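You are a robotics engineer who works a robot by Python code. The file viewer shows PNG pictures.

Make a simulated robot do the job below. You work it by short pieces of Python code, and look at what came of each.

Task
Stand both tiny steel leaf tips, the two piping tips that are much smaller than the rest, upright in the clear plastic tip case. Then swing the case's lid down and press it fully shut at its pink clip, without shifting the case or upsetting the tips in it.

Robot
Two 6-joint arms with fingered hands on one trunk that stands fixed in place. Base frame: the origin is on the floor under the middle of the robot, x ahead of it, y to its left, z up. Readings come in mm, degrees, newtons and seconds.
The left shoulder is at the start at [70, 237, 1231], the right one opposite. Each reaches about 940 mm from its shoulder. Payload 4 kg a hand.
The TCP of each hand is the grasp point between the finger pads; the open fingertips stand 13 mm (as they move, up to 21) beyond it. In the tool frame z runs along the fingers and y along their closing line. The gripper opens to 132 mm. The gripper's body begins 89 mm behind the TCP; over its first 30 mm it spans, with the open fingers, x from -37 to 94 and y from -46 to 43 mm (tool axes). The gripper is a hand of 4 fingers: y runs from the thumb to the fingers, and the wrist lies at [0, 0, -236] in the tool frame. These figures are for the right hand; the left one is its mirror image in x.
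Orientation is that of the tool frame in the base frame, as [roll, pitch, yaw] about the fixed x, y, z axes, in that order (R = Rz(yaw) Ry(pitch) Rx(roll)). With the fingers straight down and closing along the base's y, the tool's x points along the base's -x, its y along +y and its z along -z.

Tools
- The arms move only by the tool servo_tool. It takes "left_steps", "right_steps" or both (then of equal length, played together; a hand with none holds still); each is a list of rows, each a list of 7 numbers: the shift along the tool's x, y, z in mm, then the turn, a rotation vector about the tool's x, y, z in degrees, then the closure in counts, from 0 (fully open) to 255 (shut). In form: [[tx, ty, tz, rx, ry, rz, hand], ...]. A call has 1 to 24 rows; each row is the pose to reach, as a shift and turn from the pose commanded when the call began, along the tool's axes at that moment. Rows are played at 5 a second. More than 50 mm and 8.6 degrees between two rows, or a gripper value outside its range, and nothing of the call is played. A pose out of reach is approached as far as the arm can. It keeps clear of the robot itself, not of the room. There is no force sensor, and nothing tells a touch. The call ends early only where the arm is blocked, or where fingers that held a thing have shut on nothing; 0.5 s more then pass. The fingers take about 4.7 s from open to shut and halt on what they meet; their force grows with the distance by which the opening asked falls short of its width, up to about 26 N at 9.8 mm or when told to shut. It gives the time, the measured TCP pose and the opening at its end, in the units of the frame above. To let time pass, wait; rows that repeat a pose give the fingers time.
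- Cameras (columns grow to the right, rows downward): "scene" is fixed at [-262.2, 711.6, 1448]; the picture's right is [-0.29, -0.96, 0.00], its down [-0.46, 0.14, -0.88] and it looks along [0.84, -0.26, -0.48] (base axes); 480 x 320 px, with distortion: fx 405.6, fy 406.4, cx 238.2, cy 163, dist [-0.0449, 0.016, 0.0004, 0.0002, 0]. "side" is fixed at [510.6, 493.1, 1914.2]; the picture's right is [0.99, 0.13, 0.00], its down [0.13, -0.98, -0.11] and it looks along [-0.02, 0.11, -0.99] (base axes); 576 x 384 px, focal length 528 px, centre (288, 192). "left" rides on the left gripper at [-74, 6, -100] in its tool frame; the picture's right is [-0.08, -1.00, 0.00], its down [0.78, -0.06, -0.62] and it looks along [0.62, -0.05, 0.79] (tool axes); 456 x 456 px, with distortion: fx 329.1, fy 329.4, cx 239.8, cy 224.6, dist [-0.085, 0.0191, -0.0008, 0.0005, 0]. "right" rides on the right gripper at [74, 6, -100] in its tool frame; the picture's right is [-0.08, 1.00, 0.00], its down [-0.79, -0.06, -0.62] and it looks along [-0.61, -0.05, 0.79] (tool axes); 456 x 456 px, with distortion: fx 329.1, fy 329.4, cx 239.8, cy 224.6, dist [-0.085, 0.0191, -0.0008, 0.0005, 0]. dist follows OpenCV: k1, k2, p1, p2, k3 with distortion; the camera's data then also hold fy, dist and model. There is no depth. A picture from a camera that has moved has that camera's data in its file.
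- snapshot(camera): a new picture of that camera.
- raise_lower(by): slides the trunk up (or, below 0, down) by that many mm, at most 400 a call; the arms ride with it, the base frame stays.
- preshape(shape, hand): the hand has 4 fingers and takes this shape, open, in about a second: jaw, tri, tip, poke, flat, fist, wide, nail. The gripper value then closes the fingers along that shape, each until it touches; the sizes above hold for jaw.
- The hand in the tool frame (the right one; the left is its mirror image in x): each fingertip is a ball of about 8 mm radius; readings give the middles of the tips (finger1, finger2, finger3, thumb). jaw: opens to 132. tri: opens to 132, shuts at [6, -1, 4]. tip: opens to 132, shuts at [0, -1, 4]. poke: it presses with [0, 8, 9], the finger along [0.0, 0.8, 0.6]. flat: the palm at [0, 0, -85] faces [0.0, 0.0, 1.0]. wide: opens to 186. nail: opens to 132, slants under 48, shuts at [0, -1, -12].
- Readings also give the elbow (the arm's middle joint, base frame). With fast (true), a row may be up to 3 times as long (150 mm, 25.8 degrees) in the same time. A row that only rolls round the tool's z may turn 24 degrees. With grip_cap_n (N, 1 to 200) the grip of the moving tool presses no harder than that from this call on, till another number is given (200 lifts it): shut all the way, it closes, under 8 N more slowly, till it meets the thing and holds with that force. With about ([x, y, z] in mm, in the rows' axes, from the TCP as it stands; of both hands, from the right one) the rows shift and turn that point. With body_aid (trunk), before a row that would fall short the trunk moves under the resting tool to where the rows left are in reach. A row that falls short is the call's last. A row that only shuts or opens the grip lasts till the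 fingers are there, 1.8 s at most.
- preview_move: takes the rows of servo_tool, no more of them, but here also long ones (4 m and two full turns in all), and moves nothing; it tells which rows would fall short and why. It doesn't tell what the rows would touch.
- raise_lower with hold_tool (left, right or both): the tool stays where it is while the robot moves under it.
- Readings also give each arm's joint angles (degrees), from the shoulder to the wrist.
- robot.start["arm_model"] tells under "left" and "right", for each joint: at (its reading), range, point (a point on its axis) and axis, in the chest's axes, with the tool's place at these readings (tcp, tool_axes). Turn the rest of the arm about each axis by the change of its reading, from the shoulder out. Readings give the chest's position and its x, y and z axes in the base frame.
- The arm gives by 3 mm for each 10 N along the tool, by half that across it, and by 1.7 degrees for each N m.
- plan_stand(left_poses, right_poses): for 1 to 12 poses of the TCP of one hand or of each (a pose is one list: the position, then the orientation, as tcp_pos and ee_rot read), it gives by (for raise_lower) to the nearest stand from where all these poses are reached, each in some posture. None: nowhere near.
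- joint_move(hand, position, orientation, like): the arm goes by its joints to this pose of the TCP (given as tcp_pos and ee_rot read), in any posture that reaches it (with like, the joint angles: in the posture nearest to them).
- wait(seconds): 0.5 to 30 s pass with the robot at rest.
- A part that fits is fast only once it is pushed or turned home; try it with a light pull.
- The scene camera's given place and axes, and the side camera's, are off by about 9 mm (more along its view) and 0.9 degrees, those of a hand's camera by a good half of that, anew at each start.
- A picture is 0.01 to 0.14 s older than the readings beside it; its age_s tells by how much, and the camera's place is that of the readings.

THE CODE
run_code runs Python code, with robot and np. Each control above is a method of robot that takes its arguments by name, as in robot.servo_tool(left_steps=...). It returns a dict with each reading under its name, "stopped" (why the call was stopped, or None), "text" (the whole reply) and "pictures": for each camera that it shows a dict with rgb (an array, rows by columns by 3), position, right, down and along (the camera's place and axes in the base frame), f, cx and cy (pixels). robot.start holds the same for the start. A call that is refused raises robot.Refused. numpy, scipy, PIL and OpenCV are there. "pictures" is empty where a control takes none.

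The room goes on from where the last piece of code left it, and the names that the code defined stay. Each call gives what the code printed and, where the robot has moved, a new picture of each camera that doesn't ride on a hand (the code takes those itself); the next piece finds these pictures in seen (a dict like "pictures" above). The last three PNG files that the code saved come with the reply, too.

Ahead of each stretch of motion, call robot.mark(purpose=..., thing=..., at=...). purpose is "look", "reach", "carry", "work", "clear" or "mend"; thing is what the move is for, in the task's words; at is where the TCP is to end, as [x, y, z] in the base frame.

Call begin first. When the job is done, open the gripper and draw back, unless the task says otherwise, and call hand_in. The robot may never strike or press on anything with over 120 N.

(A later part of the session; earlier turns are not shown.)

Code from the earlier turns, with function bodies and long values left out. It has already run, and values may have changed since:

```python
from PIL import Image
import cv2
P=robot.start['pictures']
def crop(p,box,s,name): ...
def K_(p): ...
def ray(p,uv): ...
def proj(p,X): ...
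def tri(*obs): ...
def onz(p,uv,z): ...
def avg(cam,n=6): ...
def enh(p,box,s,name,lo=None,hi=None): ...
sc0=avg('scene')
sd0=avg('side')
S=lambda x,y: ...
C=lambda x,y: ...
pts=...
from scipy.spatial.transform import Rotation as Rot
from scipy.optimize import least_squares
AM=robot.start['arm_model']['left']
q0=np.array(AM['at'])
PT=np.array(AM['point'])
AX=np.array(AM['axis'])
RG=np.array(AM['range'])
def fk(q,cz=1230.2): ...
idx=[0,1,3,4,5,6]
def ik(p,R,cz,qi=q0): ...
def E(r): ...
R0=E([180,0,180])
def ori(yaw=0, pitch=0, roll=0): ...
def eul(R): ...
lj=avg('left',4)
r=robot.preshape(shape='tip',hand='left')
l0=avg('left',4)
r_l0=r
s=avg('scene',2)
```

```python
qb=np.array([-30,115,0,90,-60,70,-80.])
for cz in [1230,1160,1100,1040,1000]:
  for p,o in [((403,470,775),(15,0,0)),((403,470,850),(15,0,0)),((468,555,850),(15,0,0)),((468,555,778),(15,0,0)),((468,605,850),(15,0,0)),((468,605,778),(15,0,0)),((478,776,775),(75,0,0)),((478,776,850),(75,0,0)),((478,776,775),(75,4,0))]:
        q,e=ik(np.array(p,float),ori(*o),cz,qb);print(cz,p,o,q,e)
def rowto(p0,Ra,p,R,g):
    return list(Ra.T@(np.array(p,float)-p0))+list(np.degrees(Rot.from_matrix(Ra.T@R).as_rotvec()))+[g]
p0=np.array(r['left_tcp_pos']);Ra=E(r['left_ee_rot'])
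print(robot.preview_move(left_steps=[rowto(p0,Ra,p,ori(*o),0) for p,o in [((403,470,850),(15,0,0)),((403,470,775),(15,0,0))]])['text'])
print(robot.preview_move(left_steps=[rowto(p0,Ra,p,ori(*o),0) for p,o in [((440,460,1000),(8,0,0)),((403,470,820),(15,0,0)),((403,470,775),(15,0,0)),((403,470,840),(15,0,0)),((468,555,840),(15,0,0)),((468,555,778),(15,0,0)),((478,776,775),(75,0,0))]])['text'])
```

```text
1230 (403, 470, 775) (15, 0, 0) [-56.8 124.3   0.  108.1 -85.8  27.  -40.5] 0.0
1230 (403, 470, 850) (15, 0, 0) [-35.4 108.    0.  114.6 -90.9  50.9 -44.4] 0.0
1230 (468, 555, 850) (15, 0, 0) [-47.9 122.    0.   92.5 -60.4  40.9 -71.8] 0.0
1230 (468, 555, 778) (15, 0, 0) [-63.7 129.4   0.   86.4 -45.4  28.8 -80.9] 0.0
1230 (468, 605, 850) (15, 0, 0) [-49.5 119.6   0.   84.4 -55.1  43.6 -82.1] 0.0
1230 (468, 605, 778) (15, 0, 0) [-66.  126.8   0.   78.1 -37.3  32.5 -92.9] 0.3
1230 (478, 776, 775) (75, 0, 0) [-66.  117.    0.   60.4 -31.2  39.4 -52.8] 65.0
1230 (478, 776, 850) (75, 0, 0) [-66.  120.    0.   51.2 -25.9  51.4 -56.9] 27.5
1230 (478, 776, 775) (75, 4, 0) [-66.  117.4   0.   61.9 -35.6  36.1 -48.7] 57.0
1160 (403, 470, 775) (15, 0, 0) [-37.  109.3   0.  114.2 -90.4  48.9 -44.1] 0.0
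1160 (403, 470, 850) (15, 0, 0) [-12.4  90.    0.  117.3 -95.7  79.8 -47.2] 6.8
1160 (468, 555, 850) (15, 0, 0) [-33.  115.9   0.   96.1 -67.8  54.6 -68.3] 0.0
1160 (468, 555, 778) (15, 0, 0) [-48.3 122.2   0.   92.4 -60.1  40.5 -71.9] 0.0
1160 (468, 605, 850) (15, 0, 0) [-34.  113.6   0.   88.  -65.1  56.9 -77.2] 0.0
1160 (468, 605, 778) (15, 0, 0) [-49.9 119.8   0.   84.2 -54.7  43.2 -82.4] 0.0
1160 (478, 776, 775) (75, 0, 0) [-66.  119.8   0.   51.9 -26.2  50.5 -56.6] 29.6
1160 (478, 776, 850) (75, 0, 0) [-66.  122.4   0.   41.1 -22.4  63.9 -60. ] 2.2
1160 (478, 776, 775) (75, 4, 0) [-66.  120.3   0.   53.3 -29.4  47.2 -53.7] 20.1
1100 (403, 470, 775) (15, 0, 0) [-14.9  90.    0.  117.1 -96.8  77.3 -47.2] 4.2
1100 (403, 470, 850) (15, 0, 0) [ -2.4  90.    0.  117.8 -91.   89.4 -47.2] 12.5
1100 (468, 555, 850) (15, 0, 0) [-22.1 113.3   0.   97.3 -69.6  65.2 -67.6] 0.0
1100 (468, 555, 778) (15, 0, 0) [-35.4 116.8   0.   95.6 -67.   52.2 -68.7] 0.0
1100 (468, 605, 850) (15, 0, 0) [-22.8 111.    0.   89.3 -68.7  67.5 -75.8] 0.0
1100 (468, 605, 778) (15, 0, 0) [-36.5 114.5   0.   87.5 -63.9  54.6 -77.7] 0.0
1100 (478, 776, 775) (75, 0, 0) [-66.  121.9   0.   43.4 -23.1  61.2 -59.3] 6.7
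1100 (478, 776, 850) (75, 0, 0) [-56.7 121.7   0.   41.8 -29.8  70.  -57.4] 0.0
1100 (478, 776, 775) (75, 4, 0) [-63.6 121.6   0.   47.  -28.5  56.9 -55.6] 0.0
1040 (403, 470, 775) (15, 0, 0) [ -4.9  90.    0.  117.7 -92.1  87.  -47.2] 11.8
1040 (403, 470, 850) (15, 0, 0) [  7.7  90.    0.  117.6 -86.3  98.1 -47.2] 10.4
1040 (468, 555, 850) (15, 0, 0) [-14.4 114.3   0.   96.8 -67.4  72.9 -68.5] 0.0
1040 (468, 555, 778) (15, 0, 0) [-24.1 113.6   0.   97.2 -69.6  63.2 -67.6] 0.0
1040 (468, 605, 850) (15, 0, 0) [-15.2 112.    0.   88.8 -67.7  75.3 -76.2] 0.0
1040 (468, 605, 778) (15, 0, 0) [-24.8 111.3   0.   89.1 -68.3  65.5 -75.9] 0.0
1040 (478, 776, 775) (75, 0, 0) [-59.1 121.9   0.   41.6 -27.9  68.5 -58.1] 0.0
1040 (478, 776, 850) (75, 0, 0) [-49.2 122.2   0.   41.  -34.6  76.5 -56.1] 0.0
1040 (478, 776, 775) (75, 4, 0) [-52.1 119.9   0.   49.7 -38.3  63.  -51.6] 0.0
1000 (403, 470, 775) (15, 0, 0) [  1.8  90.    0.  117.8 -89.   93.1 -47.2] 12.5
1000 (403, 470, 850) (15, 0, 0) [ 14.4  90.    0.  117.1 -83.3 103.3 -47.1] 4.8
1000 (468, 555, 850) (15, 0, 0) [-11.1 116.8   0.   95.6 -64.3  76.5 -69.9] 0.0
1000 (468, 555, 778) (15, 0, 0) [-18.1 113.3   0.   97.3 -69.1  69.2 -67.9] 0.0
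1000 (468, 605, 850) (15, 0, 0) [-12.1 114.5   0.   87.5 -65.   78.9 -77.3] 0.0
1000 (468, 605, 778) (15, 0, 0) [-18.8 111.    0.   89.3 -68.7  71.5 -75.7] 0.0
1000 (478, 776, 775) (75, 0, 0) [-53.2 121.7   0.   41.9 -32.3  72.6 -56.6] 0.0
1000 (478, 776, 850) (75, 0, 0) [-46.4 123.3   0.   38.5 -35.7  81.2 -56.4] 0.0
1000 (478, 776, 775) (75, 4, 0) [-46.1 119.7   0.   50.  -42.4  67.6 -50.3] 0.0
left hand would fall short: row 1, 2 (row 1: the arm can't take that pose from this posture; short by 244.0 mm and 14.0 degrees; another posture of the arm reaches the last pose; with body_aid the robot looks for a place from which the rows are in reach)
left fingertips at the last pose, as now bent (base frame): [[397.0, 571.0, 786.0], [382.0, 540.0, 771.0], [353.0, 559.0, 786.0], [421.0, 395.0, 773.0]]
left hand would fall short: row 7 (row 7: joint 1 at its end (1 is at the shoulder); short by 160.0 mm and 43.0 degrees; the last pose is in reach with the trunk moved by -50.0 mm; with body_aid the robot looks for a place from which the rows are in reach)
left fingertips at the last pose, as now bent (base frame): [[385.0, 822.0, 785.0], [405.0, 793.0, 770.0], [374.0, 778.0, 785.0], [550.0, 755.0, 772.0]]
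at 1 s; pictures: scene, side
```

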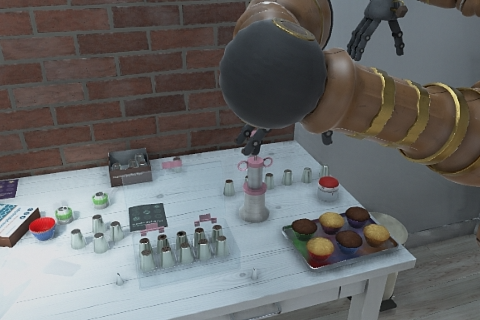

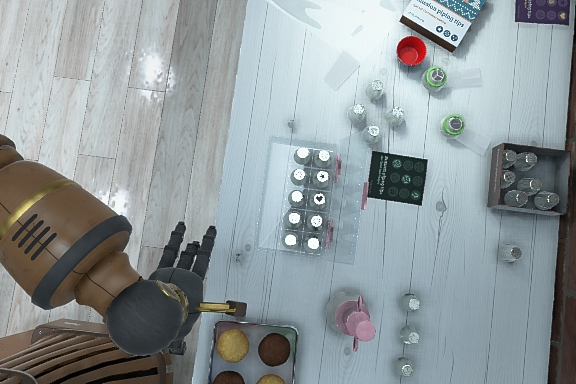

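```python
from scipy.interpolate import PchipInterpolator
from scipy.spatial.transform import Slerp
cmd={'p':np.array([376.3,409.7,1121.0]),'R':R0.copy(),'g':0}
def G(w): return float(np.clip(255*(1-w/132),0,255))
def path(wps,n,ease=True):
    # wps: (p,R,g) waypoints; smooth path of n poses from the commanded pose
    ps=np.array([cmd['p']]+[np.array(w[0],float) for w in wps]);Rs=Rot.from_matrix([cmd['R']]+[w[1] for w in wps]);gs=[cmd['g']]+[w[2] for w in wps]
    d=[0]+[max(np.linalg.norm(ps[i+1]-ps[i]),4*np.degrees((Rs[i+1]*Rs[i].inv()).magnitude()),1e-3) for i in range(len(wps))]
    s=np.cumsum(d)/np.sum(d);t=np.arange(1,n+1)/n
    if ease: t=0.35*t+0.65*(0.5-0.5*np.cos(np.pi*t))
    t=np.clip(t,0,s[-1])
    return list(zip(PchipInterpolator(s,ps)(t),Slerp(s,Rs)(t).as_matrix(),np.interp(t,s,gs)))
def rows(poses): return [[float(x) for x in rowto(cmd['p'],cmd['R'],p,R,round(g))] for p,R,g in poses]
LOG=[]
def play(poses,force=False,**kw):
    rw=rows(poses)
    pv=robot.preview_move(left_steps=rw)['text']
    if 'fall short' in pv and not force:
        print('NOT PLAYED:',pv);return None
    r=robot.servo_tool(left_steps=rw,**kw)
    cmd.update(p=np.array(poses[-1][0],float),R=poses[-1][1],g=poses[-1][2])
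    LOG.append((dict(cmd),r))
    print('stopped:',r['stopped'],'| t',r['clock'],'cmd',cmd['p'],eul(cmd['R']),'meas',r['left_tcp_pos'],r['left_ee_rot'],'w',r['left_grip_width'],'\n  tips',r['left_fingertips'],'\n  q',r['left_joint angles'],'chest',r['chest position'])
    return r
V={'l0':l0}
l0['tcp']=np.array(r_l0['left_tcp_pos']);l0['R']=E(r_l0['left_ee_rot']);l0['tips']=np.array(r_l0['left_fingertips']);l0['cmd']=dict(cmd)
def look(name,r,n=4):
    p=avg('left',n);p['tcp']=np.array(r['left_tcp_pos']);p['R']=E(r['left_ee_rot']);p['tips']=np.array(r['left_fingertips']);p['cmd']=dict(cmd);V[name]=p;return p
robot.mark(purpose='reach',thing='tiny steel leaf tip (near one)',at=[403,470,775])
r=play(path([((445,462,1010),ori(9),G(85)),((438,476,915),ori(15),G(55))],13))
if r:
    p=look('l1',r);crop(p,(0,0,456,456),2,'a.png')
```

```text
stopped: None | t 4.0 cmd [438. 476. 915.] [-180.    0. -165.] meas [435.7, 476.6, 917.4] [179.9, -0.2, -164.9] w 46.5 
  tips [[-22.3, 100.1, -8.5], [0.5, 28.5, 4.1], [22.8, 99.7, -8.3], [-0.5, -31.7, 3.6]] 
  q [-28.3, 113.9, 0.0, 111.7, -79.0, 55.3, -50.6] chest [0.4, 0.3, 1230.2]
at 4 s; pictures: scene, side, a.png
```

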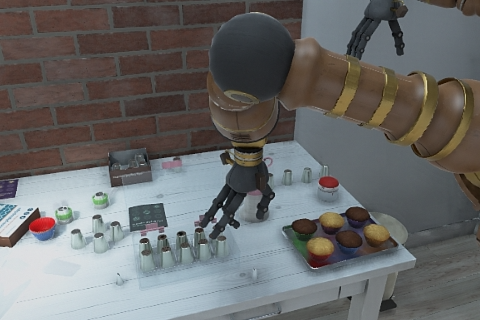

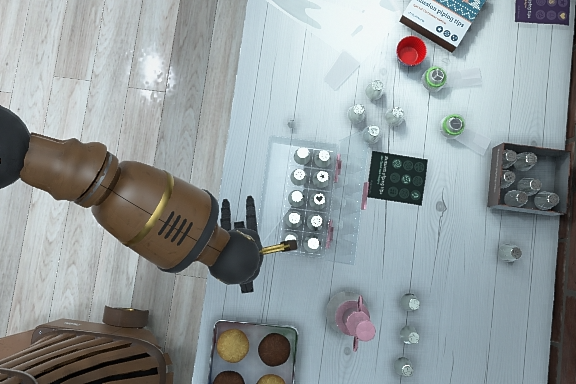

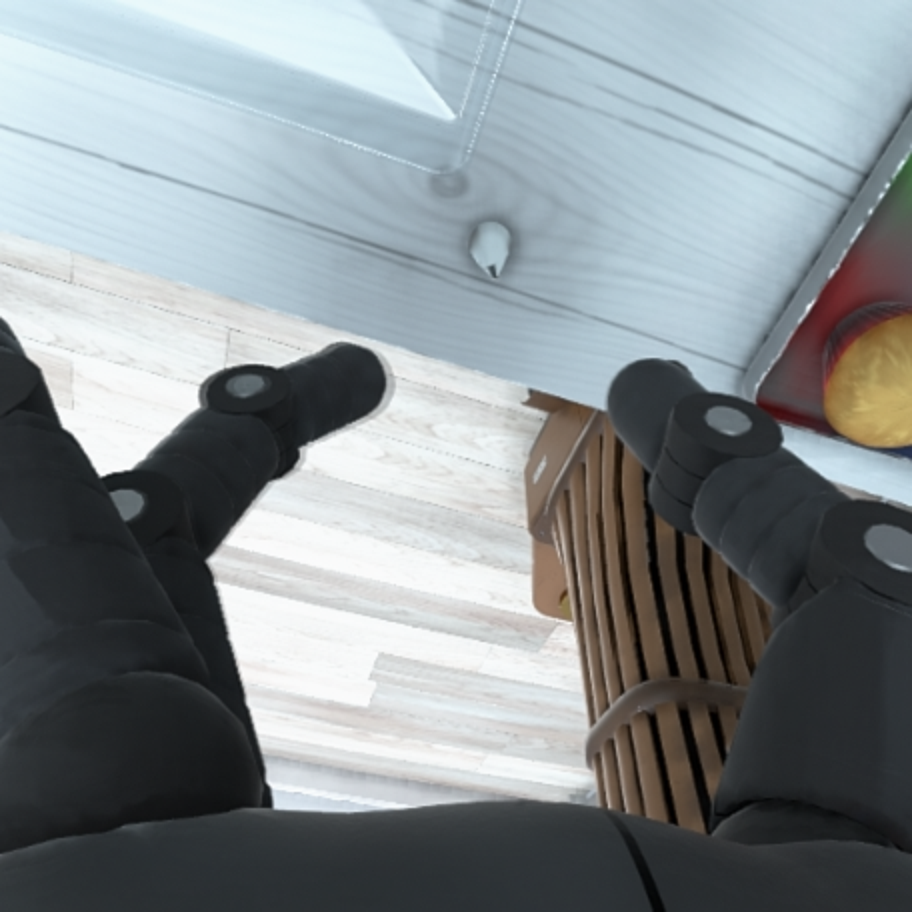

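```python
x=robot.snapshot(camera='left');print({k:v for k,v in x.items() if k!='pictures'})
p=look('l1',r)
for k in V: 
    q=V[k];print(k,q['position'],q['R'].T@(q['position']-q['tcp']),q['cmd']['R'].T@(q['position']-q['cmd']['p']),np.round(q['R'].T@q['along'],4).tolist(),np.round(q['R'].T@q['right'],4).tolist())
enh(p,(200,40,290,150),9,'a.png',80,255)
enh(V['l0'],(175,0,225,30),16,'b.png',80,255)
enh(p,(0,150,456,400),3,'c.png',10,130)
```

```text
{'stopped': None, 'text': 'taken', 'taken': ''}
l0 [ 449.   414.4 1221.8] [ -72.6    4.7 -100.8] [ -72.7    4.7 -100.8] [0.6161, -0.0484, 0.7861] [-0.075, -0.9972, -0.0027]
l1 [ 506.   499.3 1017.6] [ -73.4    3.8 -100.5] [ -71.7    4.9 -102.6] [0.615, -0.0468, 0.7872] [-0.0777, -0.997, 0.0014]
at 4 s; pictures: a.png, b.png, c.png
```

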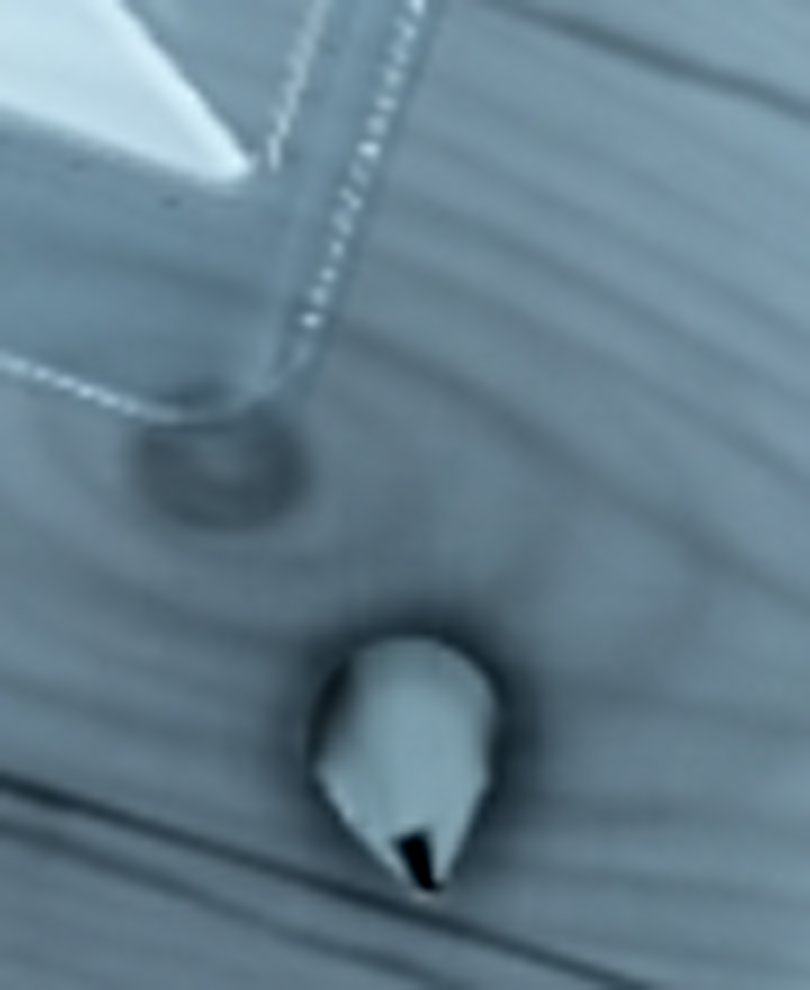

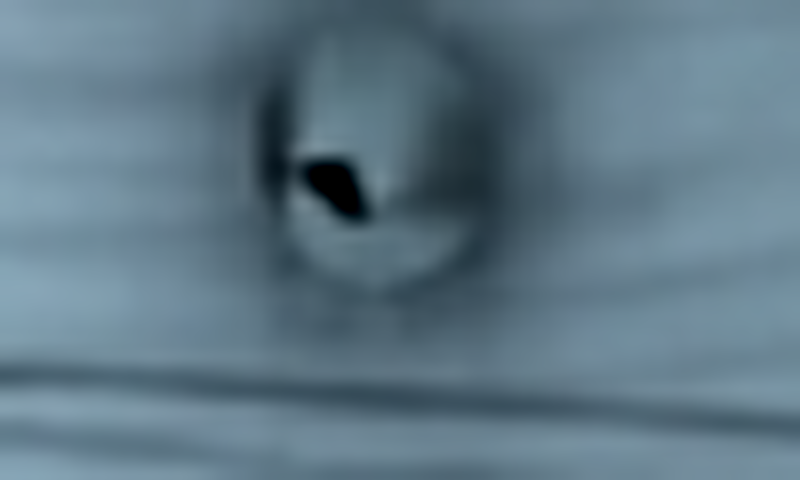

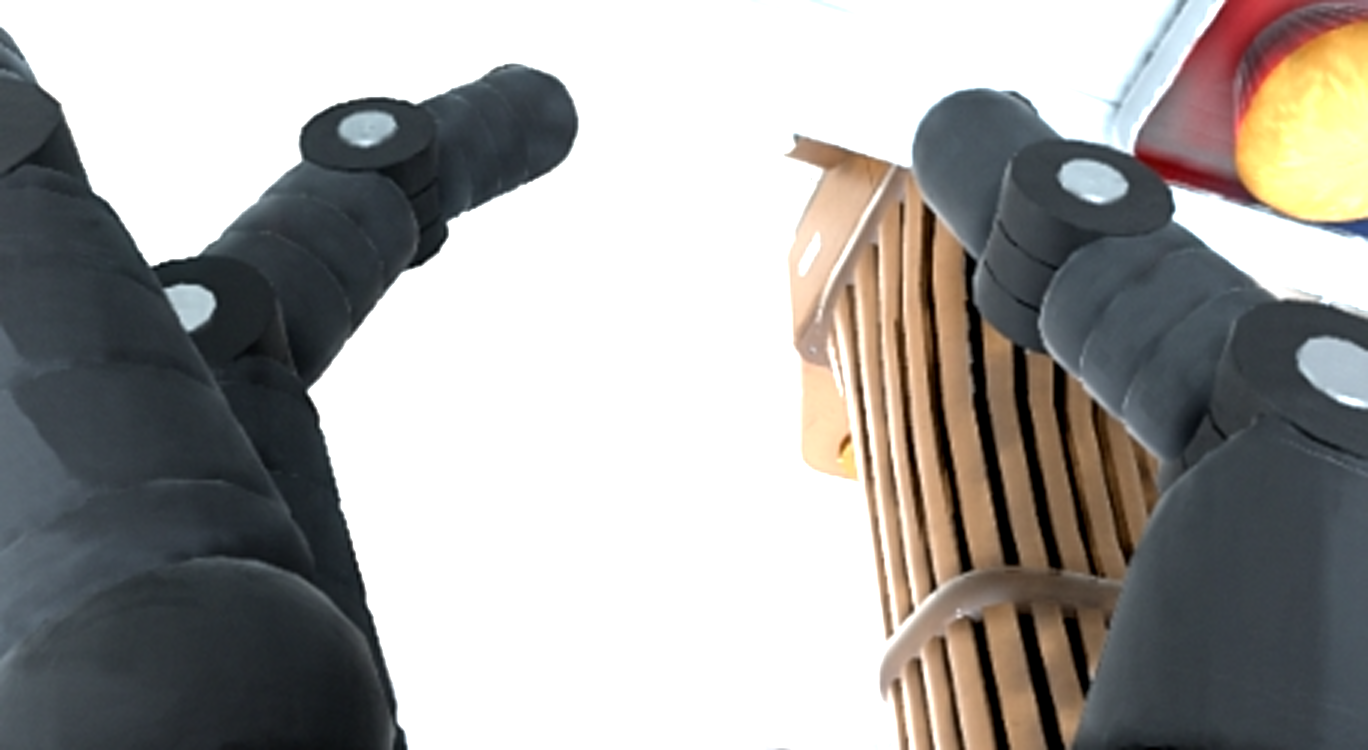

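```python
from scipy.ndimage import map_coordinates
Rc_t=(V['l0']['cmd']['R'].T@np.array([V['l0'][k] for k in ('right','down','along')]).T)
U,_,Vt=np.linalg.svd(Rc_t);Rc_t=U@Vt
tc_t=np.array([-74,6,-100.])
def toolcam(p):
    q=dict(p);q['position']=tc_t.copy();q['right'],q['down'],q['along']=Rc_t.T;return q
def toolpose(p):
    Rw=np.array([p[k] for k in ('right','down','along')]).T@Rc_t.T
    return p['position']-Rw@tc_t,Rw
def edges(p,c,r0,angs,span=6):
    im=p['fl'];out=[]
    for a in np.radians(angs):
        rr=np.arange(r0-span,r0+span,.1);xs=c[0]+rr*np.cos(a);ys=c[1]-rr*np.sin(a)
        v=np.array([map_coordinates(im[:,:,k],[ys,xs],order=3) for k in range(3)])
        g=np.gradient(v,axis=1)[0];i=np.argmax(g);out.append((xs[i],ys[i]))
    return np.array(out)
def cone(p,e):
    vs=np.array([ray(toolcam(p),tuple(u))[1] for u in e]);n=np.linalg.lstsq(vs,np.ones(len(vs)),rcond=None)[0]
    ca=1/np.linalg.norm(n);n=n*ca;al=np.arccos(ca)
    return n,al,np.std(np.arccos(vs@n)-al)*329
obs=[('f2 open',V['l0'],(68,182),18,np.arange(-20,100,8)),('f1 open',lj,(52,131),23,np.arange(-20,100,8)),('f3 open',lj,(81,226),15,np.arange(-20,85,8)),('th open',V['l0'],(423,207),22,np.arange(85,190,8)),
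('f2 mid',V['l1'],(174,191),19,np.arange(-50,80,8)),('th mid',V['l1'],(325,199),20,np.arange(85,190,8))]
ims=[];FO={}
for n_,p,c,r0,an in obs:
    e=edges(p,c,r0,an);n,al,s=cone(p,e);FO[n_]=(n,al,e)
    t=74/n[0];print(n_,'at x=0',tc_t+t*n,'radius there',round(t*np.sin(al),2),'r=8:',tc_t+n*8/np.sin(al),'res',round(s,2))
    im=cv2.resize(np.ascontiguousarray(p['rgb'][c[1]-30:c[1]+30,c[0]-30:c[0]+30]),None,fx=6,fy=6,interpolation=cv2.INTER_CUBIC)
    for u in e: cv2.circle(im,(int((u[0]-c[0]+30.5)*6),int((u[1]-c[1]+30.5)*6)),2,(255,0,0),-1)
    ims.append(im)
Image.fromarray(np.vstack([np.hstack(ims[:3]),np.hstack(ims[3:])])).save('a.png')
A=lambda x,y:(200+x/9-.5,40+y/9-.5);B=lambda x,y:(175+x/16-.5,y/16-.5)
print('base',tri((V['l1'],A(405,738)),(V['l0'],B(376,158))),'top',tri((V['l1'],A(420,862)),(V['l0'],B(335,188))))
print('tray corner',tri((V['l1'],(748/2,392/2)),(V['l0'],(616/2,90/2))))
for z in (750,755,760): print(z,onz(V['l1'],A(405,738),z),onz(V['l0'],B(376,158),z),onz(V['l1'],A(420,862),z+30),onz(V['l1'],A(262,192),z+2),onz(V['l1'],A(265,455),z+57), np.linalg.norm(onz(V['l1'],A(310,738),z)-onz(V['l1'],A(500,738),z)))
def onx(p,uv,x):
    o,v=ray(toolcam(p),uv);return o+v*(x-o[0])/v[0]
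Cc=lambda x,y:(x/3-.5,150+y/3-.5)
for n_,uv,x in [('f DIP',Cc(367,128),-9.5),('f PIP',Cc(183,306),-10.5),('t DIP',Cc(1093,181),-10.5),('t PIP',Cc(1345,371),-12)]: print(n_,onx(V['l1'],uv,x))
print(toolpose(V['l1'])[0],eul(toolpose(V['l1'])[1]),fk(r['left_joint angles'])[0])
```

```text
f2 open at x=0 [ 0.  73.  16.2] radius there 7.85 r=8: [ 1.4 74.3 18.4] res 0.11
f1 open at x=0 [  0.  104.2  70.3] radius there 11.5 r=8: [-22.5  74.3  18.5] res 0.11
f3 open at x=0 [  0.  57. -12.] radius there 6.17 r=8: [21.9 72.  14. ] res 0.14
th open at x=0 [  0.  -80.1  16. ] radius there 8.86 r=8: [ -7.2 -71.7   4.7] res 0.59
f2 mid at x=0 [ 0.  27.6 15. ] radius there 7.72 r=8: [ 2.7 28.4 19.2] res 0.2
th mid at x=0 [  0.  -35.7  14.7] radius there 9.07 r=8: [ -8.7 -30.8   1.2] res 0.1
base (array([412.6, 462.8, 753.1]), [0.2, 0.2]) top (array([413.1, 462.3, 782.7]), [0.3, 0.3])
tray corner (array([384.2, 319.6, 751.8]), [1.5, 1.5])
750 [411.4 462.5 750. ] [412.5 463.  750. ] [412.2 461.7 780. ] [452.5 490.2 752. ] [447.4 486.4 807. ] 17.64485781113264
755 [413.1 463.2 755. ] [412.9 462.4 755. ] [414.2 462.5 785. ] [453.5 490.4 757. ] [448.8 486.7 812. ] 17.31517063229986
760 [414.9 463.9 760. ] [413.3 461.9 760. ] [416.2 463.3 790. ] [454.5 490.5 762. ] [450.2 487.  817. ] 16.98548345346703
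f DIP [-9.5 42.7 -2.9]
f PIP [-10.5  50.5 -35.3]
t DIP [-10.5 -43.   -6. ]
t PIP [-12.  -58.  -37.4]
[435.7 474.3 917.9] [ 179.8   -0.2 -164.7] [436.5 476.2 916.7]
at 4 s; pictures: a.png
```

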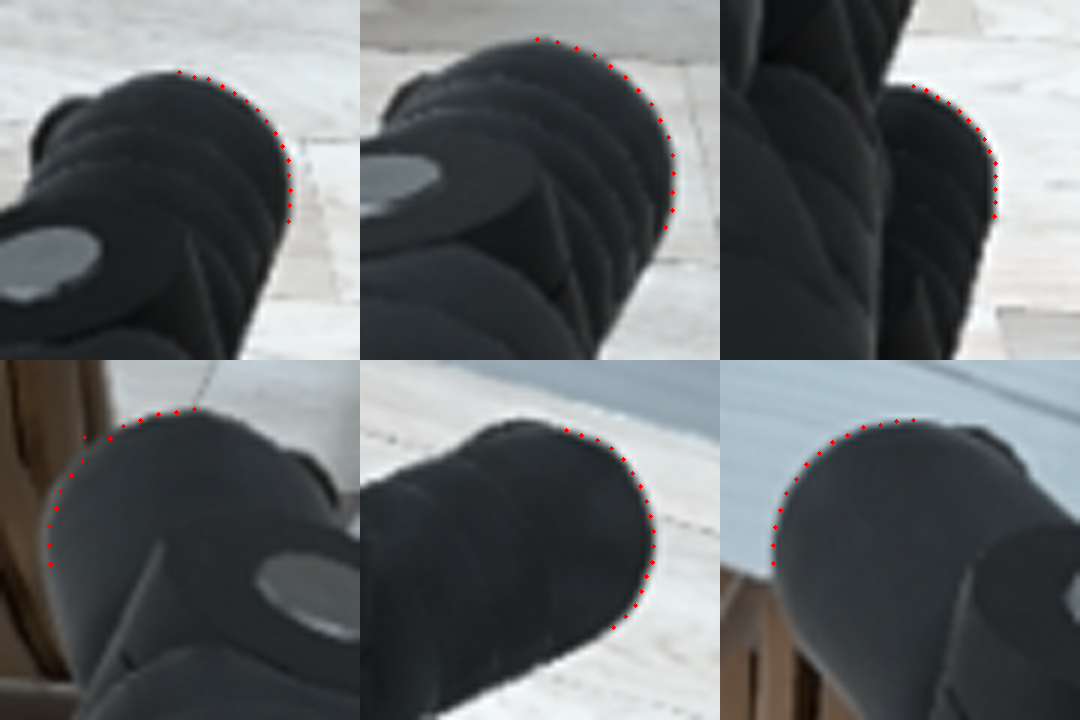

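```python
def edges2(p,c,r0,angs,span=5):
    im=p['fl'];out=[]
    for a in np.radians(angs):
        rr=np.arange(r0-span,r0+span,.1);xs=c[0]+rr*np.cos(a);ys=c[1]-rr*np.sin(a)
        v=np.array([map_coordinates(im[:,:,k],[ys,xs],order=3) for k in range(3)])
        g=np.gradient(v[0]-.7*v[2]);i=np.argmax(g);out.append((xs[i],ys[i]))
    return np.array(out)
e=edges2(V['l0'],(423,207),22,np.arange(85,190,8));n,al,s=cone(V['l0'],e);FO['th open']=(n,al,e);print(s)
KN={'f2 open':(0,74,5.3),'f1 open':(-23,74,5.3),'f3 open':(23,74,5.3),'th open':(0,-75.7,3.9),'f2 mid':(0,28.7,4.5),'th mid':(0,-31.4,3.7)}
def calib():
    def f(x):
        Rr=Rot.from_rotvec(np.radians(x[3:6])).as_matrix();res=[]
        for k,X in KN.items():
            n,al,e=FO[k];d=np.array(X)-(tc_t+x[:3]);rad=x[7] if k[0]=='t' else x[6]
            vs=np.array([ray(toolcam(V['l0']),tuple(u))[1] for u in e])@Rr.T
            res+=list((np.linalg.norm(np.cross(vs,d),axis=1)-rad)/.6)
        return np.r_[res,x[:3]/4,x[3:6]/.4,(x[6]-7.8)/.5,(x[7]-8.8)/.7]
    s=least_squares(f,np.r_[np.zeros(6),8,9]);cov=np.linalg.inv(s.jac.T@s.jac)
    print(np.round(s.x,2).tolist(),np.round(np.sqrt(np.diag(cov)),2).tolist(),np.std(s.fun[:-8])*.6);return s.x
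cx_=calib()
def fixed(p,x=None):
    x=cx_ if x is None else x
    tp,Rw=toolpose(p);q=dict(p);q['position']=tp+Rw@(tc_t+x[:3]);q['right'],q['down'],q['along']=(Rw@Rot.from_rotvec(np.radians(x[3:6])).as_matrix()@Rc_t).T;return q
F0,F1=fixed(V['l0']),fixed(V['l1'])
print('base',tri((F1,A(405,738)),(F0,B(376,158))),'top',tri((F1,A(420,862)),(F0,B(335,188))))
def onx(p,uv,x):
    tp,Rw=toolpose(p);o,v=ray(fixed(p),uv);o=Rw.T@(o-tp);v=Rw.T@v;return o+v*(x-o[0])/v[0]
for n_,uv,x in [('f DIP',Cc(367,128),-9.5),('f PIP',Cc(183,306),-10.5),('t DIP',Cc(1093,181),-10.5),('t PIP',Cc(1345,371),-12)]: print(n_,onx(V['l1'],uv,x))
```

```text
0.5337071890110288
[1.31, 2.51, -9.95, 0.14, -0.04, 0.09, 7.11, 8.1] [0.68, 0.75, 0.62, 0.23, 0.34, 0.18, 0.23, 0.29] 0.3637871016772002
base (array([411.6, 464.4, 764.1]), [0.5, 0.5]) top (array([412. , 464. , 793.6]), [0.0, 0.0])
f DIP [ -9.5  44.4 -14.5]
f PIP [-10.5  52.1 -46.3]
t DIP [-10.5 -39.5 -18. ]
t PIP [-12.  -54.1 -48.9]
at 4 s; pictures: none, as the robot has not moved
```

```python
rc=avg('right',6)
enh(V['l0'],(390,175,456,240),12,'a.png',10,110)
enh(rc,(0,100,456,330),3,'b.png',10,200)
s1=avg('scene',4);d1=avg('side',4)
enh(s1,(185,140,285,250),9,'c.png',10,200)
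```

```text
at 4 s; pictures: a.png, b.png, c.png
```

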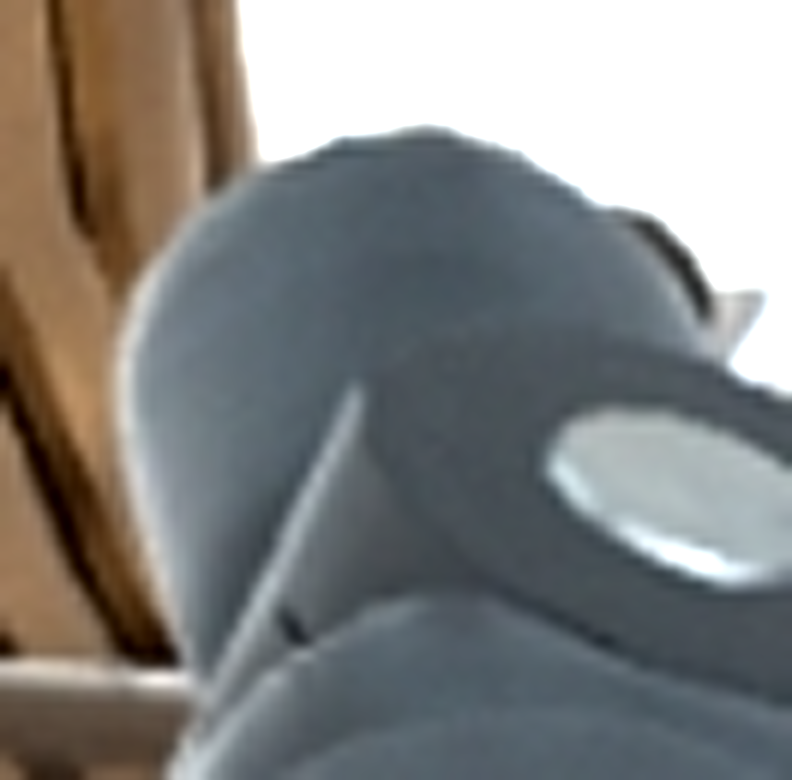

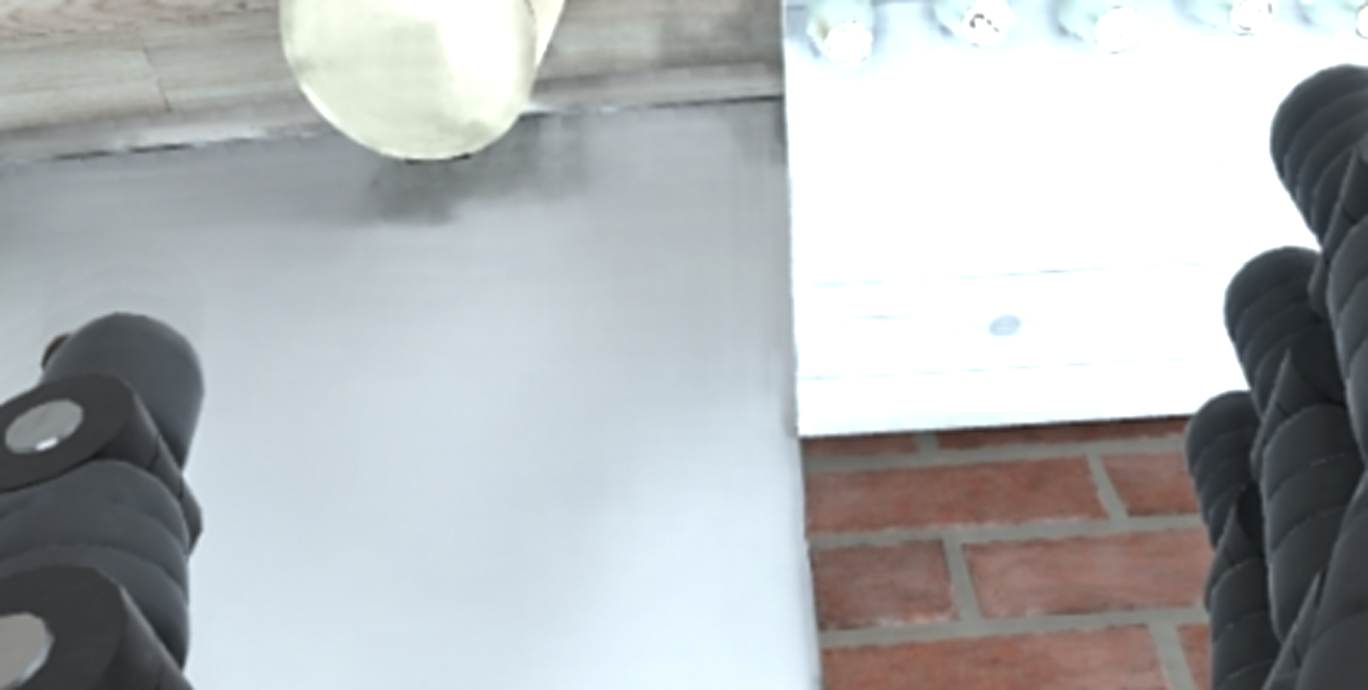

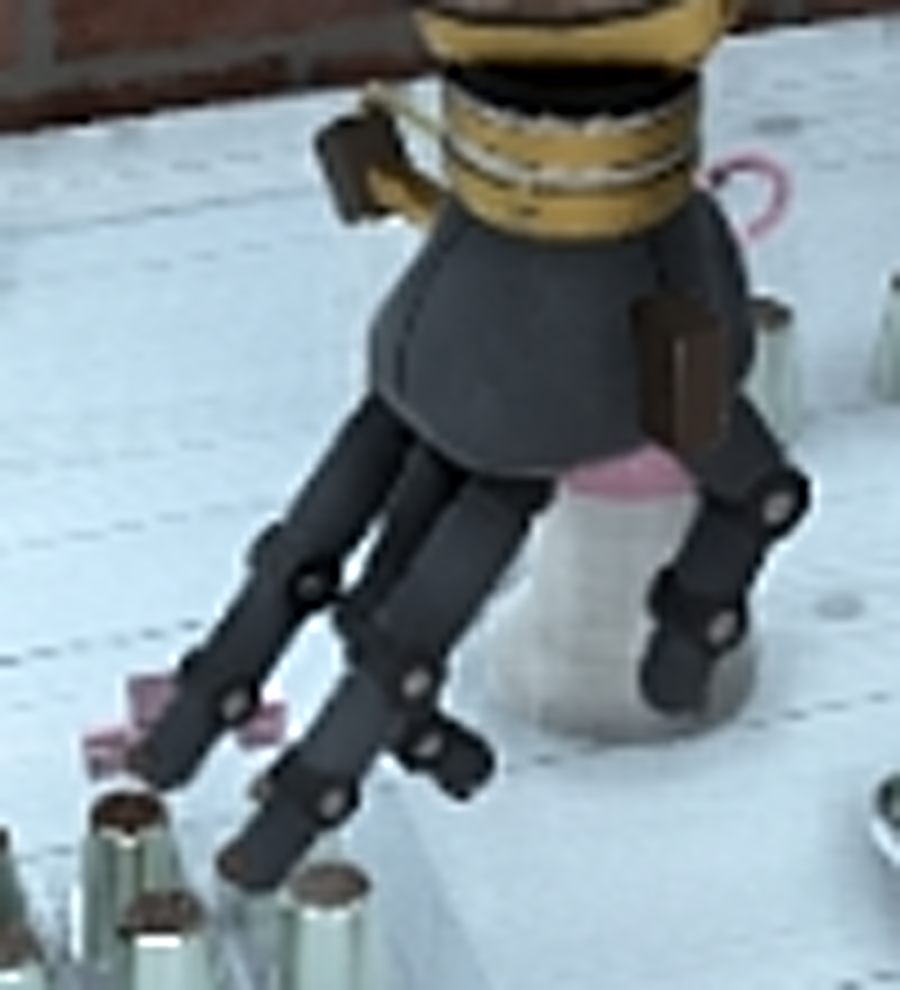

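```python
e=np.array([(390+x/12-.5,175+y/12-.5) for x,y in [(420,130),(380,133),(340,140),(300,152),(255,170),(215,197),(185,222),(155,257),(133,295),(121,330),(114,370),(114,410)]])
n,al,s=cone(V['l0'],e);FO['th open']=(n,al,e);t=74/n[0];print(tc_t+t*n,t*np.sin(al),s)
cx_=calib()
rcam=dict(rc);rcam['position']=np.array([74,6,-100.]);rcam['right'],rcam['down'],rcam['along']=[R0.T@rc[k] for k in ('right','down','along')]
RO={}
for n_,c,r0,an,x in [('f1',(447,145),23,np.arange(90,200,8),23),('f2',(427,201),19,np.arange(90,200,8),0),('f3',(411,246),15,np.arange(90,200,8),-23),('th',(45,227),22,np.arange(-10,100,8),0)]:
    e=edges(rc,c,r0,an,4);vs=np.array([ray(rcam,tuple(u))[1] for u in e]);n=np.linalg.lstsq(vs,np.ones(len(vs)),rcond=None)[0];ca=1/np.linalg.norm(n);n*=ca;al=np.arccos(ca)
    t=(x-74)/n[0];print(n_,rcam['position']+t*n,round(t*np.sin(al),2),round(np.std(np.arccos(vs@n)-al)*329,2));RO[n_]=(vs,(x,74,5.3) if n_!='th' else (0,-75.7,3.9))
def f(x):
    Rr=Rot.from_rotvec(np.radians(x[3:6])).as_matrix();res=[]
    for k,(vs,X) in RO.items():
        res+=list((np.linalg.norm(np.cross(vs@Rr.T,np.array(X)-rcam['position']-x[:3]),axis=1)-(x[7] if k[0]=='t' else x[6]))/.6)
    return np.r_[res,x[:3]/4,x[3:6]/.4,(x[6]-7.8)/.5,(x[7]-8.8)/.7]
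s=least_squares(f,np.r_[np.zeros(6),8,9]);print('right',np.round(s.x,2).tolist(),np.std(s.fun[:-8])*.6)
p=V['l1'];W=p['tcp']+p['tips']@p['R'].T
print((proj(s1,W)+.5-[185,140])*9)
print(proj(d1,W));enh(d1,(200,180,310,300),8,'a.png',10,200)
```

```text
[  0.  -79.2  14.4] 9.429924342113337 0.10478519796483478
[1.01, 2.88, -10.16, 0.25, 0.0, -0.05, 7.11, 8.1] [0.69, 0.76, 0.63, 0.24, 0.34, 0.19, 0.23, 0.3] 0.37442030223596523
f1 [23.  73.5  2.4] 8.04 0.09
f2 [ 0.  72.6  1.4] 7.8 0.15
f3 [-23.   71.4   2.9] 6.19 0.85
th [  0.  -80.1   0.5] 9.5 0.14
right [-1.47, 2.27, 5.19, 0.06, 0.07, -0.14, 7.71, 8.96] 0.1978430160964951
[[168.  729.1]
 [474.7 725.4]
 [261.6 829.7]
 [675.9 645.6]]
[[252.2 201.6]
 [245.3 241.2]
 [228.4 204.9]
 [249.7 273. ]]
at 4 s; pictures: a.png
```

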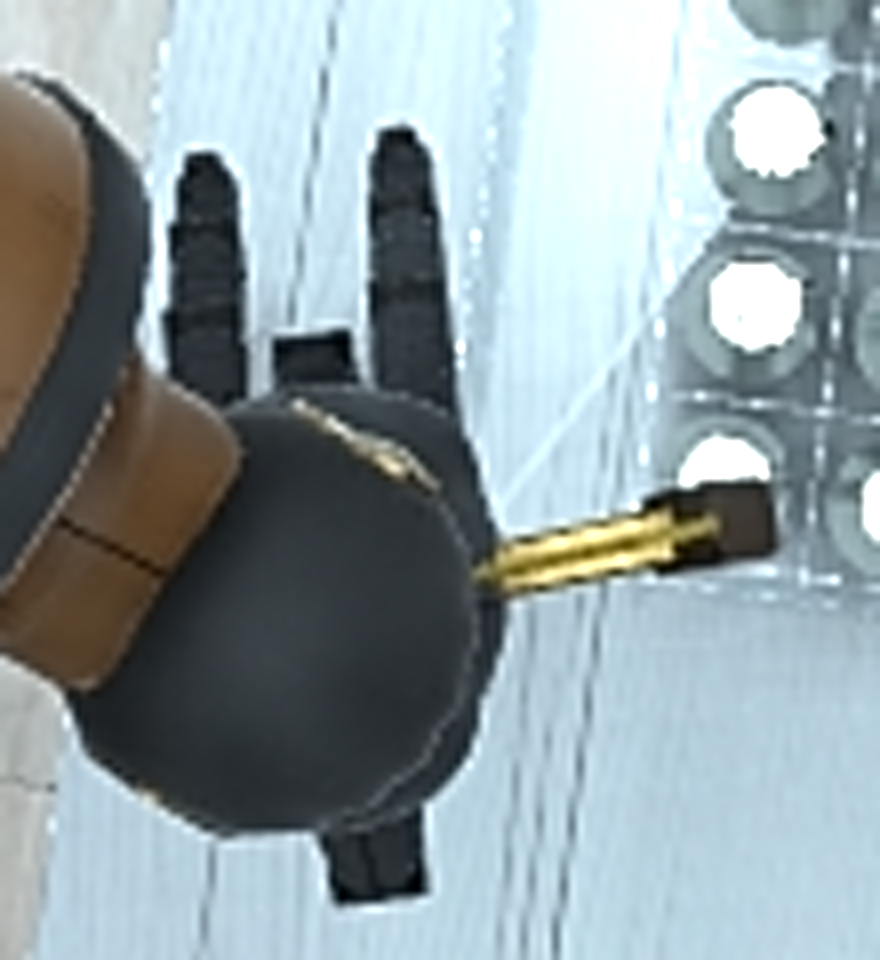

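```python
def calib():
    def f(x):
        Rr=Rot.from_rotvec(np.radians(x[3:6])).as_matrix();res=[]
        for k,X in KN.items():
            X=np.array(X,float)
            if k=='f2 mid': X[1]+=x[8]
            if k=='th mid': X[1]+=x[9]
            n,al,e=FO[k];d=X-(tc_t+x[:3]);rad=x[7] if k[0]=='t' else x[6]
            vs=np.array([ray(toolcam(V['l0']),tuple(u))[1] for u in e])@Rr.T
            res+=list((np.linalg.norm(np.cross(vs,d),axis=1)-rad)/.6)
        return np.r_[res,x[:3]/5,x[3:6]/.4,(x[6]-7.8)/.5,(x[7]-9.1)/.7,x[8:]/3]
    s=least_squares(f,np.r_[np.zeros(6),8,9,0,0]);cov=np.linalg.inv(s.jac.T@s.jac)
    print(np.round(s.x,2).tolist(),np.round(np.sqrt(np.diag(cov)),2).tolist(),np.std(s.fun[:-10])*.6);return s.x
cx_=calib()
F0,F1=fixed(V['l0']),fixed(V['l1'])
b=tri((F1,A(405,738)),(F0,B(376,158)));t=tri((F1,A(420,862)),(F0,B(335,188)));print(b,t)
for F,u,v in [(F1,A(412,832),A(430,892)),(F0,B(322,163),B(362,218))]:
    d=onz(F,u,t[0][2])-onz(F,v,t[0][2]);print(np.degrees(np.arctan2(d[1],d[0])),np.linalg.norm(d))
tp,Rw=toolpose(V['l1']);off=tp-cmd['p'];print('off',off)
robot.mark(purpose='reach',thing='tiny steel leaf tip (near one)',at=[412,464,782])
r=play(path([(np.array([412,464,826])-off,ori(33),178)],7))
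if r:
    p=look('l2',r,1);p=look('l2',r);crop(p,(0,0,456,456),2,'a.png');enh(p,(180,100,320,230),7,'b.png',20,255)
```

```text
[1.1, 2.16, -8.54, -0.01, 0.07, -0.04, 7.86, 9.31, 1.02, -1.73] [0.69, 1.04, 0.77, 0.32, 0.35, 0.21, 0.3, 0.41, 0.33, 0.39] 0.08170953911061173
(array([411.1, 464.8, 763.2]), [0.1, 0.1]) (array([411.6, 464.3, 792.6]), [0.4, 0.4])
36.031667806596325 5.512239727128227
41.06317558483822 4.4035120865353
off [-2.3 -1.7  2.9]
stopped: None | t 6.0 cmd [414.3 465.7 823.1] [-180.    0. -147.] meas [412.9, 464.7, 822.7] [180.0, -0.2, -147.3] w 38.7 
  tips [[-22.5, 102.2, -11.5], [0.0, 27.3, 5.0], [23.4, 102.2, -12.5], [-0.6, -29.8, 4.4]] 
  q [-46.4, 119.9, 0.0, 111.4, -84.1, 37.1, -25.9] chest [0.5, 0.4, 1230.2]
at 6 s; pictures: scene, side, a.png, b.png
```

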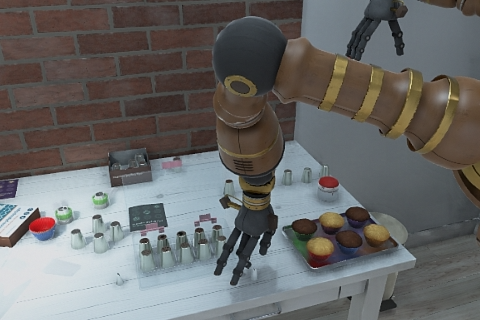

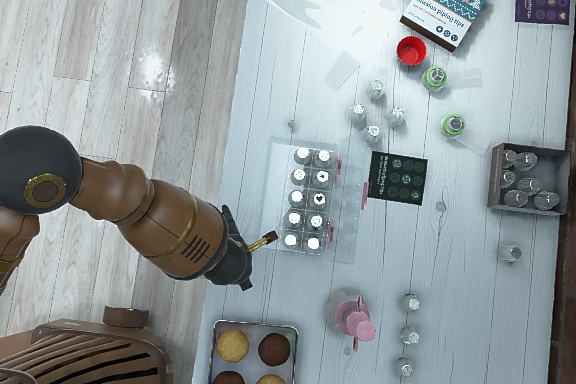

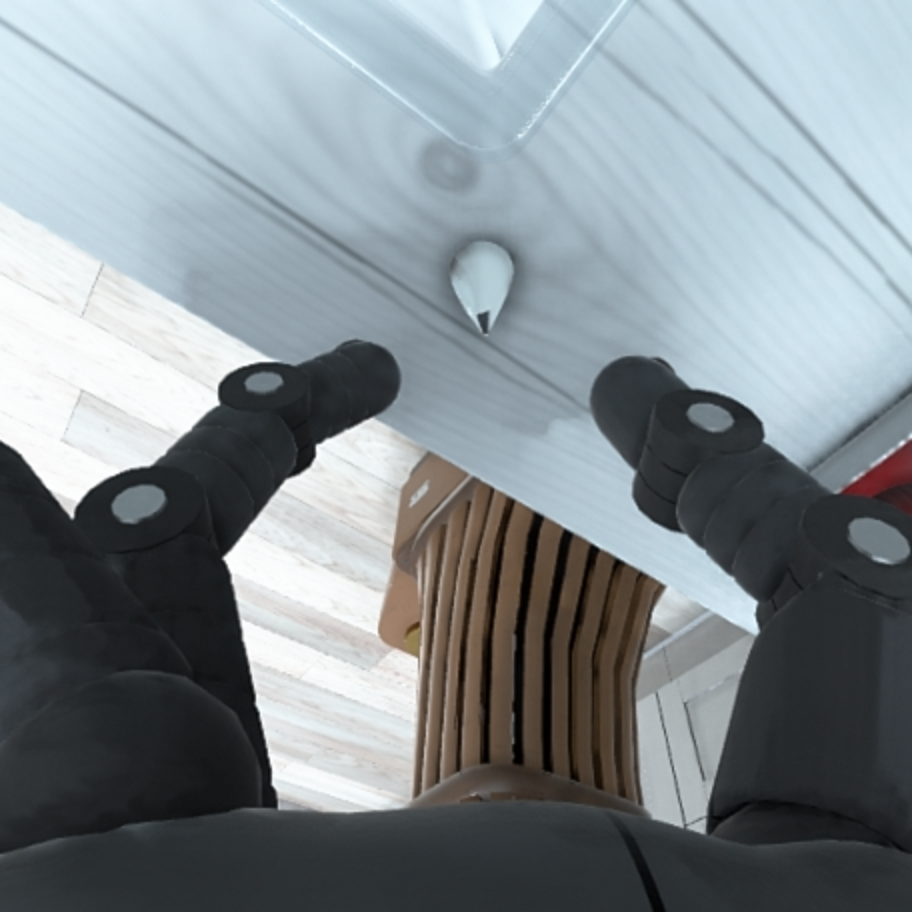

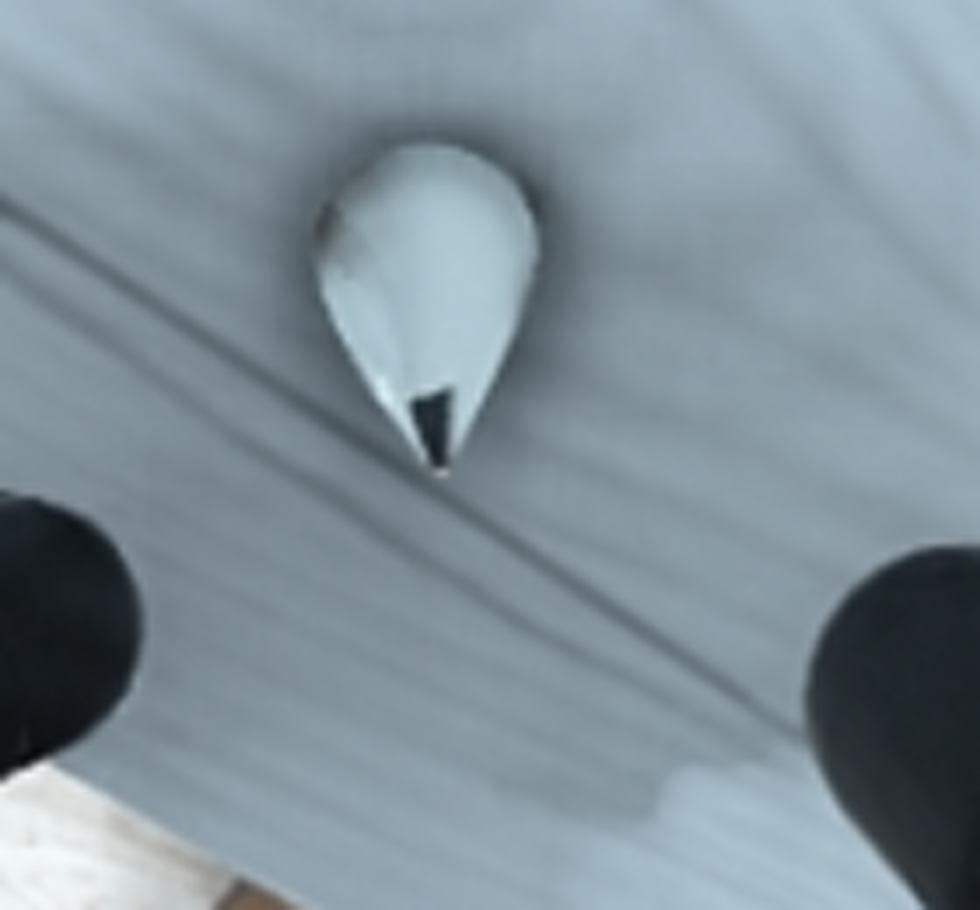

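```python
F2=fixed(V['l2']);D=lambda x,y:(180+x/7-.5,100+y/7-.5)
tp,Rw=toolpose(V['l2']);print('tool by cam',tp,eul(Rw),'fk',fk(r['left_joint angles'])[0])
def circ(F,uvs,z):
    X=np.array([onz(F,u,z)[:2] for u in uvs]);s=least_squares(lambda c:np.linalg.norm(X-c[:2],axis=1)-c[2],np.r_[X.mean(0),8]);return np.round(s.x,2).tolist()
e2=[D(*u) for u in [(316,255),(318,220),(340,182),(380,152),(428,141),(475,150),(512,177),(534,212),(540,248)]]
e1=[A(*u) for u in [(309,750),(316,700),(345,655),(380,638),(415,634),(455,645),(485,672),(500,715),(499,745)]]
for z in (757,760,763,766): print(z,circ(F2,e2,z),circ(F1,e1,z),onz(F0,B(376,158),z))
print('knot',tri((F2,(447/2-.5,165/2-.5)),(F1,A(220,462))))
print('notch near',tri((F2,D(432,395)),(F1,A(412,833)),(F0,B(322,163))),'far',tri((F2,D(438,470)),(F1,A(430,892)),(F0,B(362,218))))
print('case inner floor corner',tri((F2,(488/2-.5,72/2-.5)),(F1,A(243,180))))
# rectify on table plane to compare textures
def rect(F,z,x0,x1,y0,y1,s=4):
    xs=np.arange(x1,x0,-1/s);ys=np.arange(y1,y0,-1/s);YY,XX=np.meshgrid(ys,xs)
    uv=proj(F,np.c_[XX.ravel(),YY.ravel(),np.full(XX.size,z)]).reshape(XX.shape+(2,)).astype(np.float32)
    return cv2.remap(F['fl'].astype(np.float32),uv[...,0],uv[...,1],cv2.INTER_CUBIC)
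def hp(a): 
    a=a.mean(2);return cv2.GaussianBlur(a,(0,0),1.5)-cv2.GaussianBlur(a,(0,0),6)
for z in range(752,772,2):
    a,b=hp(rect(F1,z,385,470,410,450,2)),hp(rect(F2,z,385,470,410,450,2));print(z,round(np.corrcoef(a.ravel(),b.ravel())[0,1],3))
for z in (812,816,820,824):
    print(z,'front',onz(F2,(265/2,0),z),onz(F2,(455/2,142/2),z),'|',onz(F1,(215/2,96/2),z),onz(F1,(420/2,168/2),z),'end',onz(F2,(575/2,75/2),z),onz(F1,(495/2,80/2),z))
```

```text
tool by cam [413.9 462.  824. ] [ 179.9   -0.2 -147.1] fk [412.2 464.3 823.4]
757 [411.77, 463.1, 9.02] [409.74, 464.22, 9.0] [410.7 465.3 757. ]
760 [412.78, 463.88, 8.87] [410.79, 464.63, 8.9] [410.9 465.  760. ]
763 [413.8, 464.66, 8.71] [411.85, 465.04, 8.8] [411.2 464.7 763. ]
766 [414.82, 465.43, 8.56] [412.9, 465.45, 8.7] [411.4 464.4 766. ]
knot (array([432.6, 489.3, 773.3]), [0.8, 0.8])
notch near (array([413.4, 465.3, 789.4]), [1.2, 0.5, 0.9]) far (array([410.1, 462.3, 791.8]), [1.2, 0.6, 0.7])
case inner floor corner (array([455.1, 494.5, 780.1]), [0.3, 0.3])
752 -0.161
754 -0.149
756 -0.153
758 -0.136
760 -0.116
762 -0.104
764 -0.101
766 -0.1
768 -0.101
770 -0.107
812 front [446.  531.7 812. ] [446.4 495.3 812. ] | [444.6 564.7 812. ] [444.1 500.3 812. ] end [466.9 485.9 812. ] [475.6 486.9 812. ]
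816 front [446.8 530.9 816. ] [447.2 495.7 816. ] | [445.7 563.6 816. ] [445.2 500.3 816. ] end [467.  486.6 816. ] [476.2 487.2 816. ]
820 front [447.7 530.1 820. ] [448.1 496.1 820. ] | [446.8 562.4 820. ] [446.4 500.4 820. ] end [467.2 487.4 820. ] [476.7 487.5 820. ]
824 front [448.5 529.4 824. ] [448.9 496.6 824. ] | [447.9 561.2 824. ] [447.5 500.4 824. ] end [467.3 488.1 824. ] [477.3 487.7 824. ]
at 6 s; pictures: none, as the robot has not moved
```

```python
ims=[rect(F,763,350,510,300,620,3) for F in (F0,F1,F2)]
Image.fromarray(np.clip((np.vstack(ims)-90)*255/165,0,255).astype(np.uint8)).save('a.png')
```

```text
at 6 s; pictures: a.png
```

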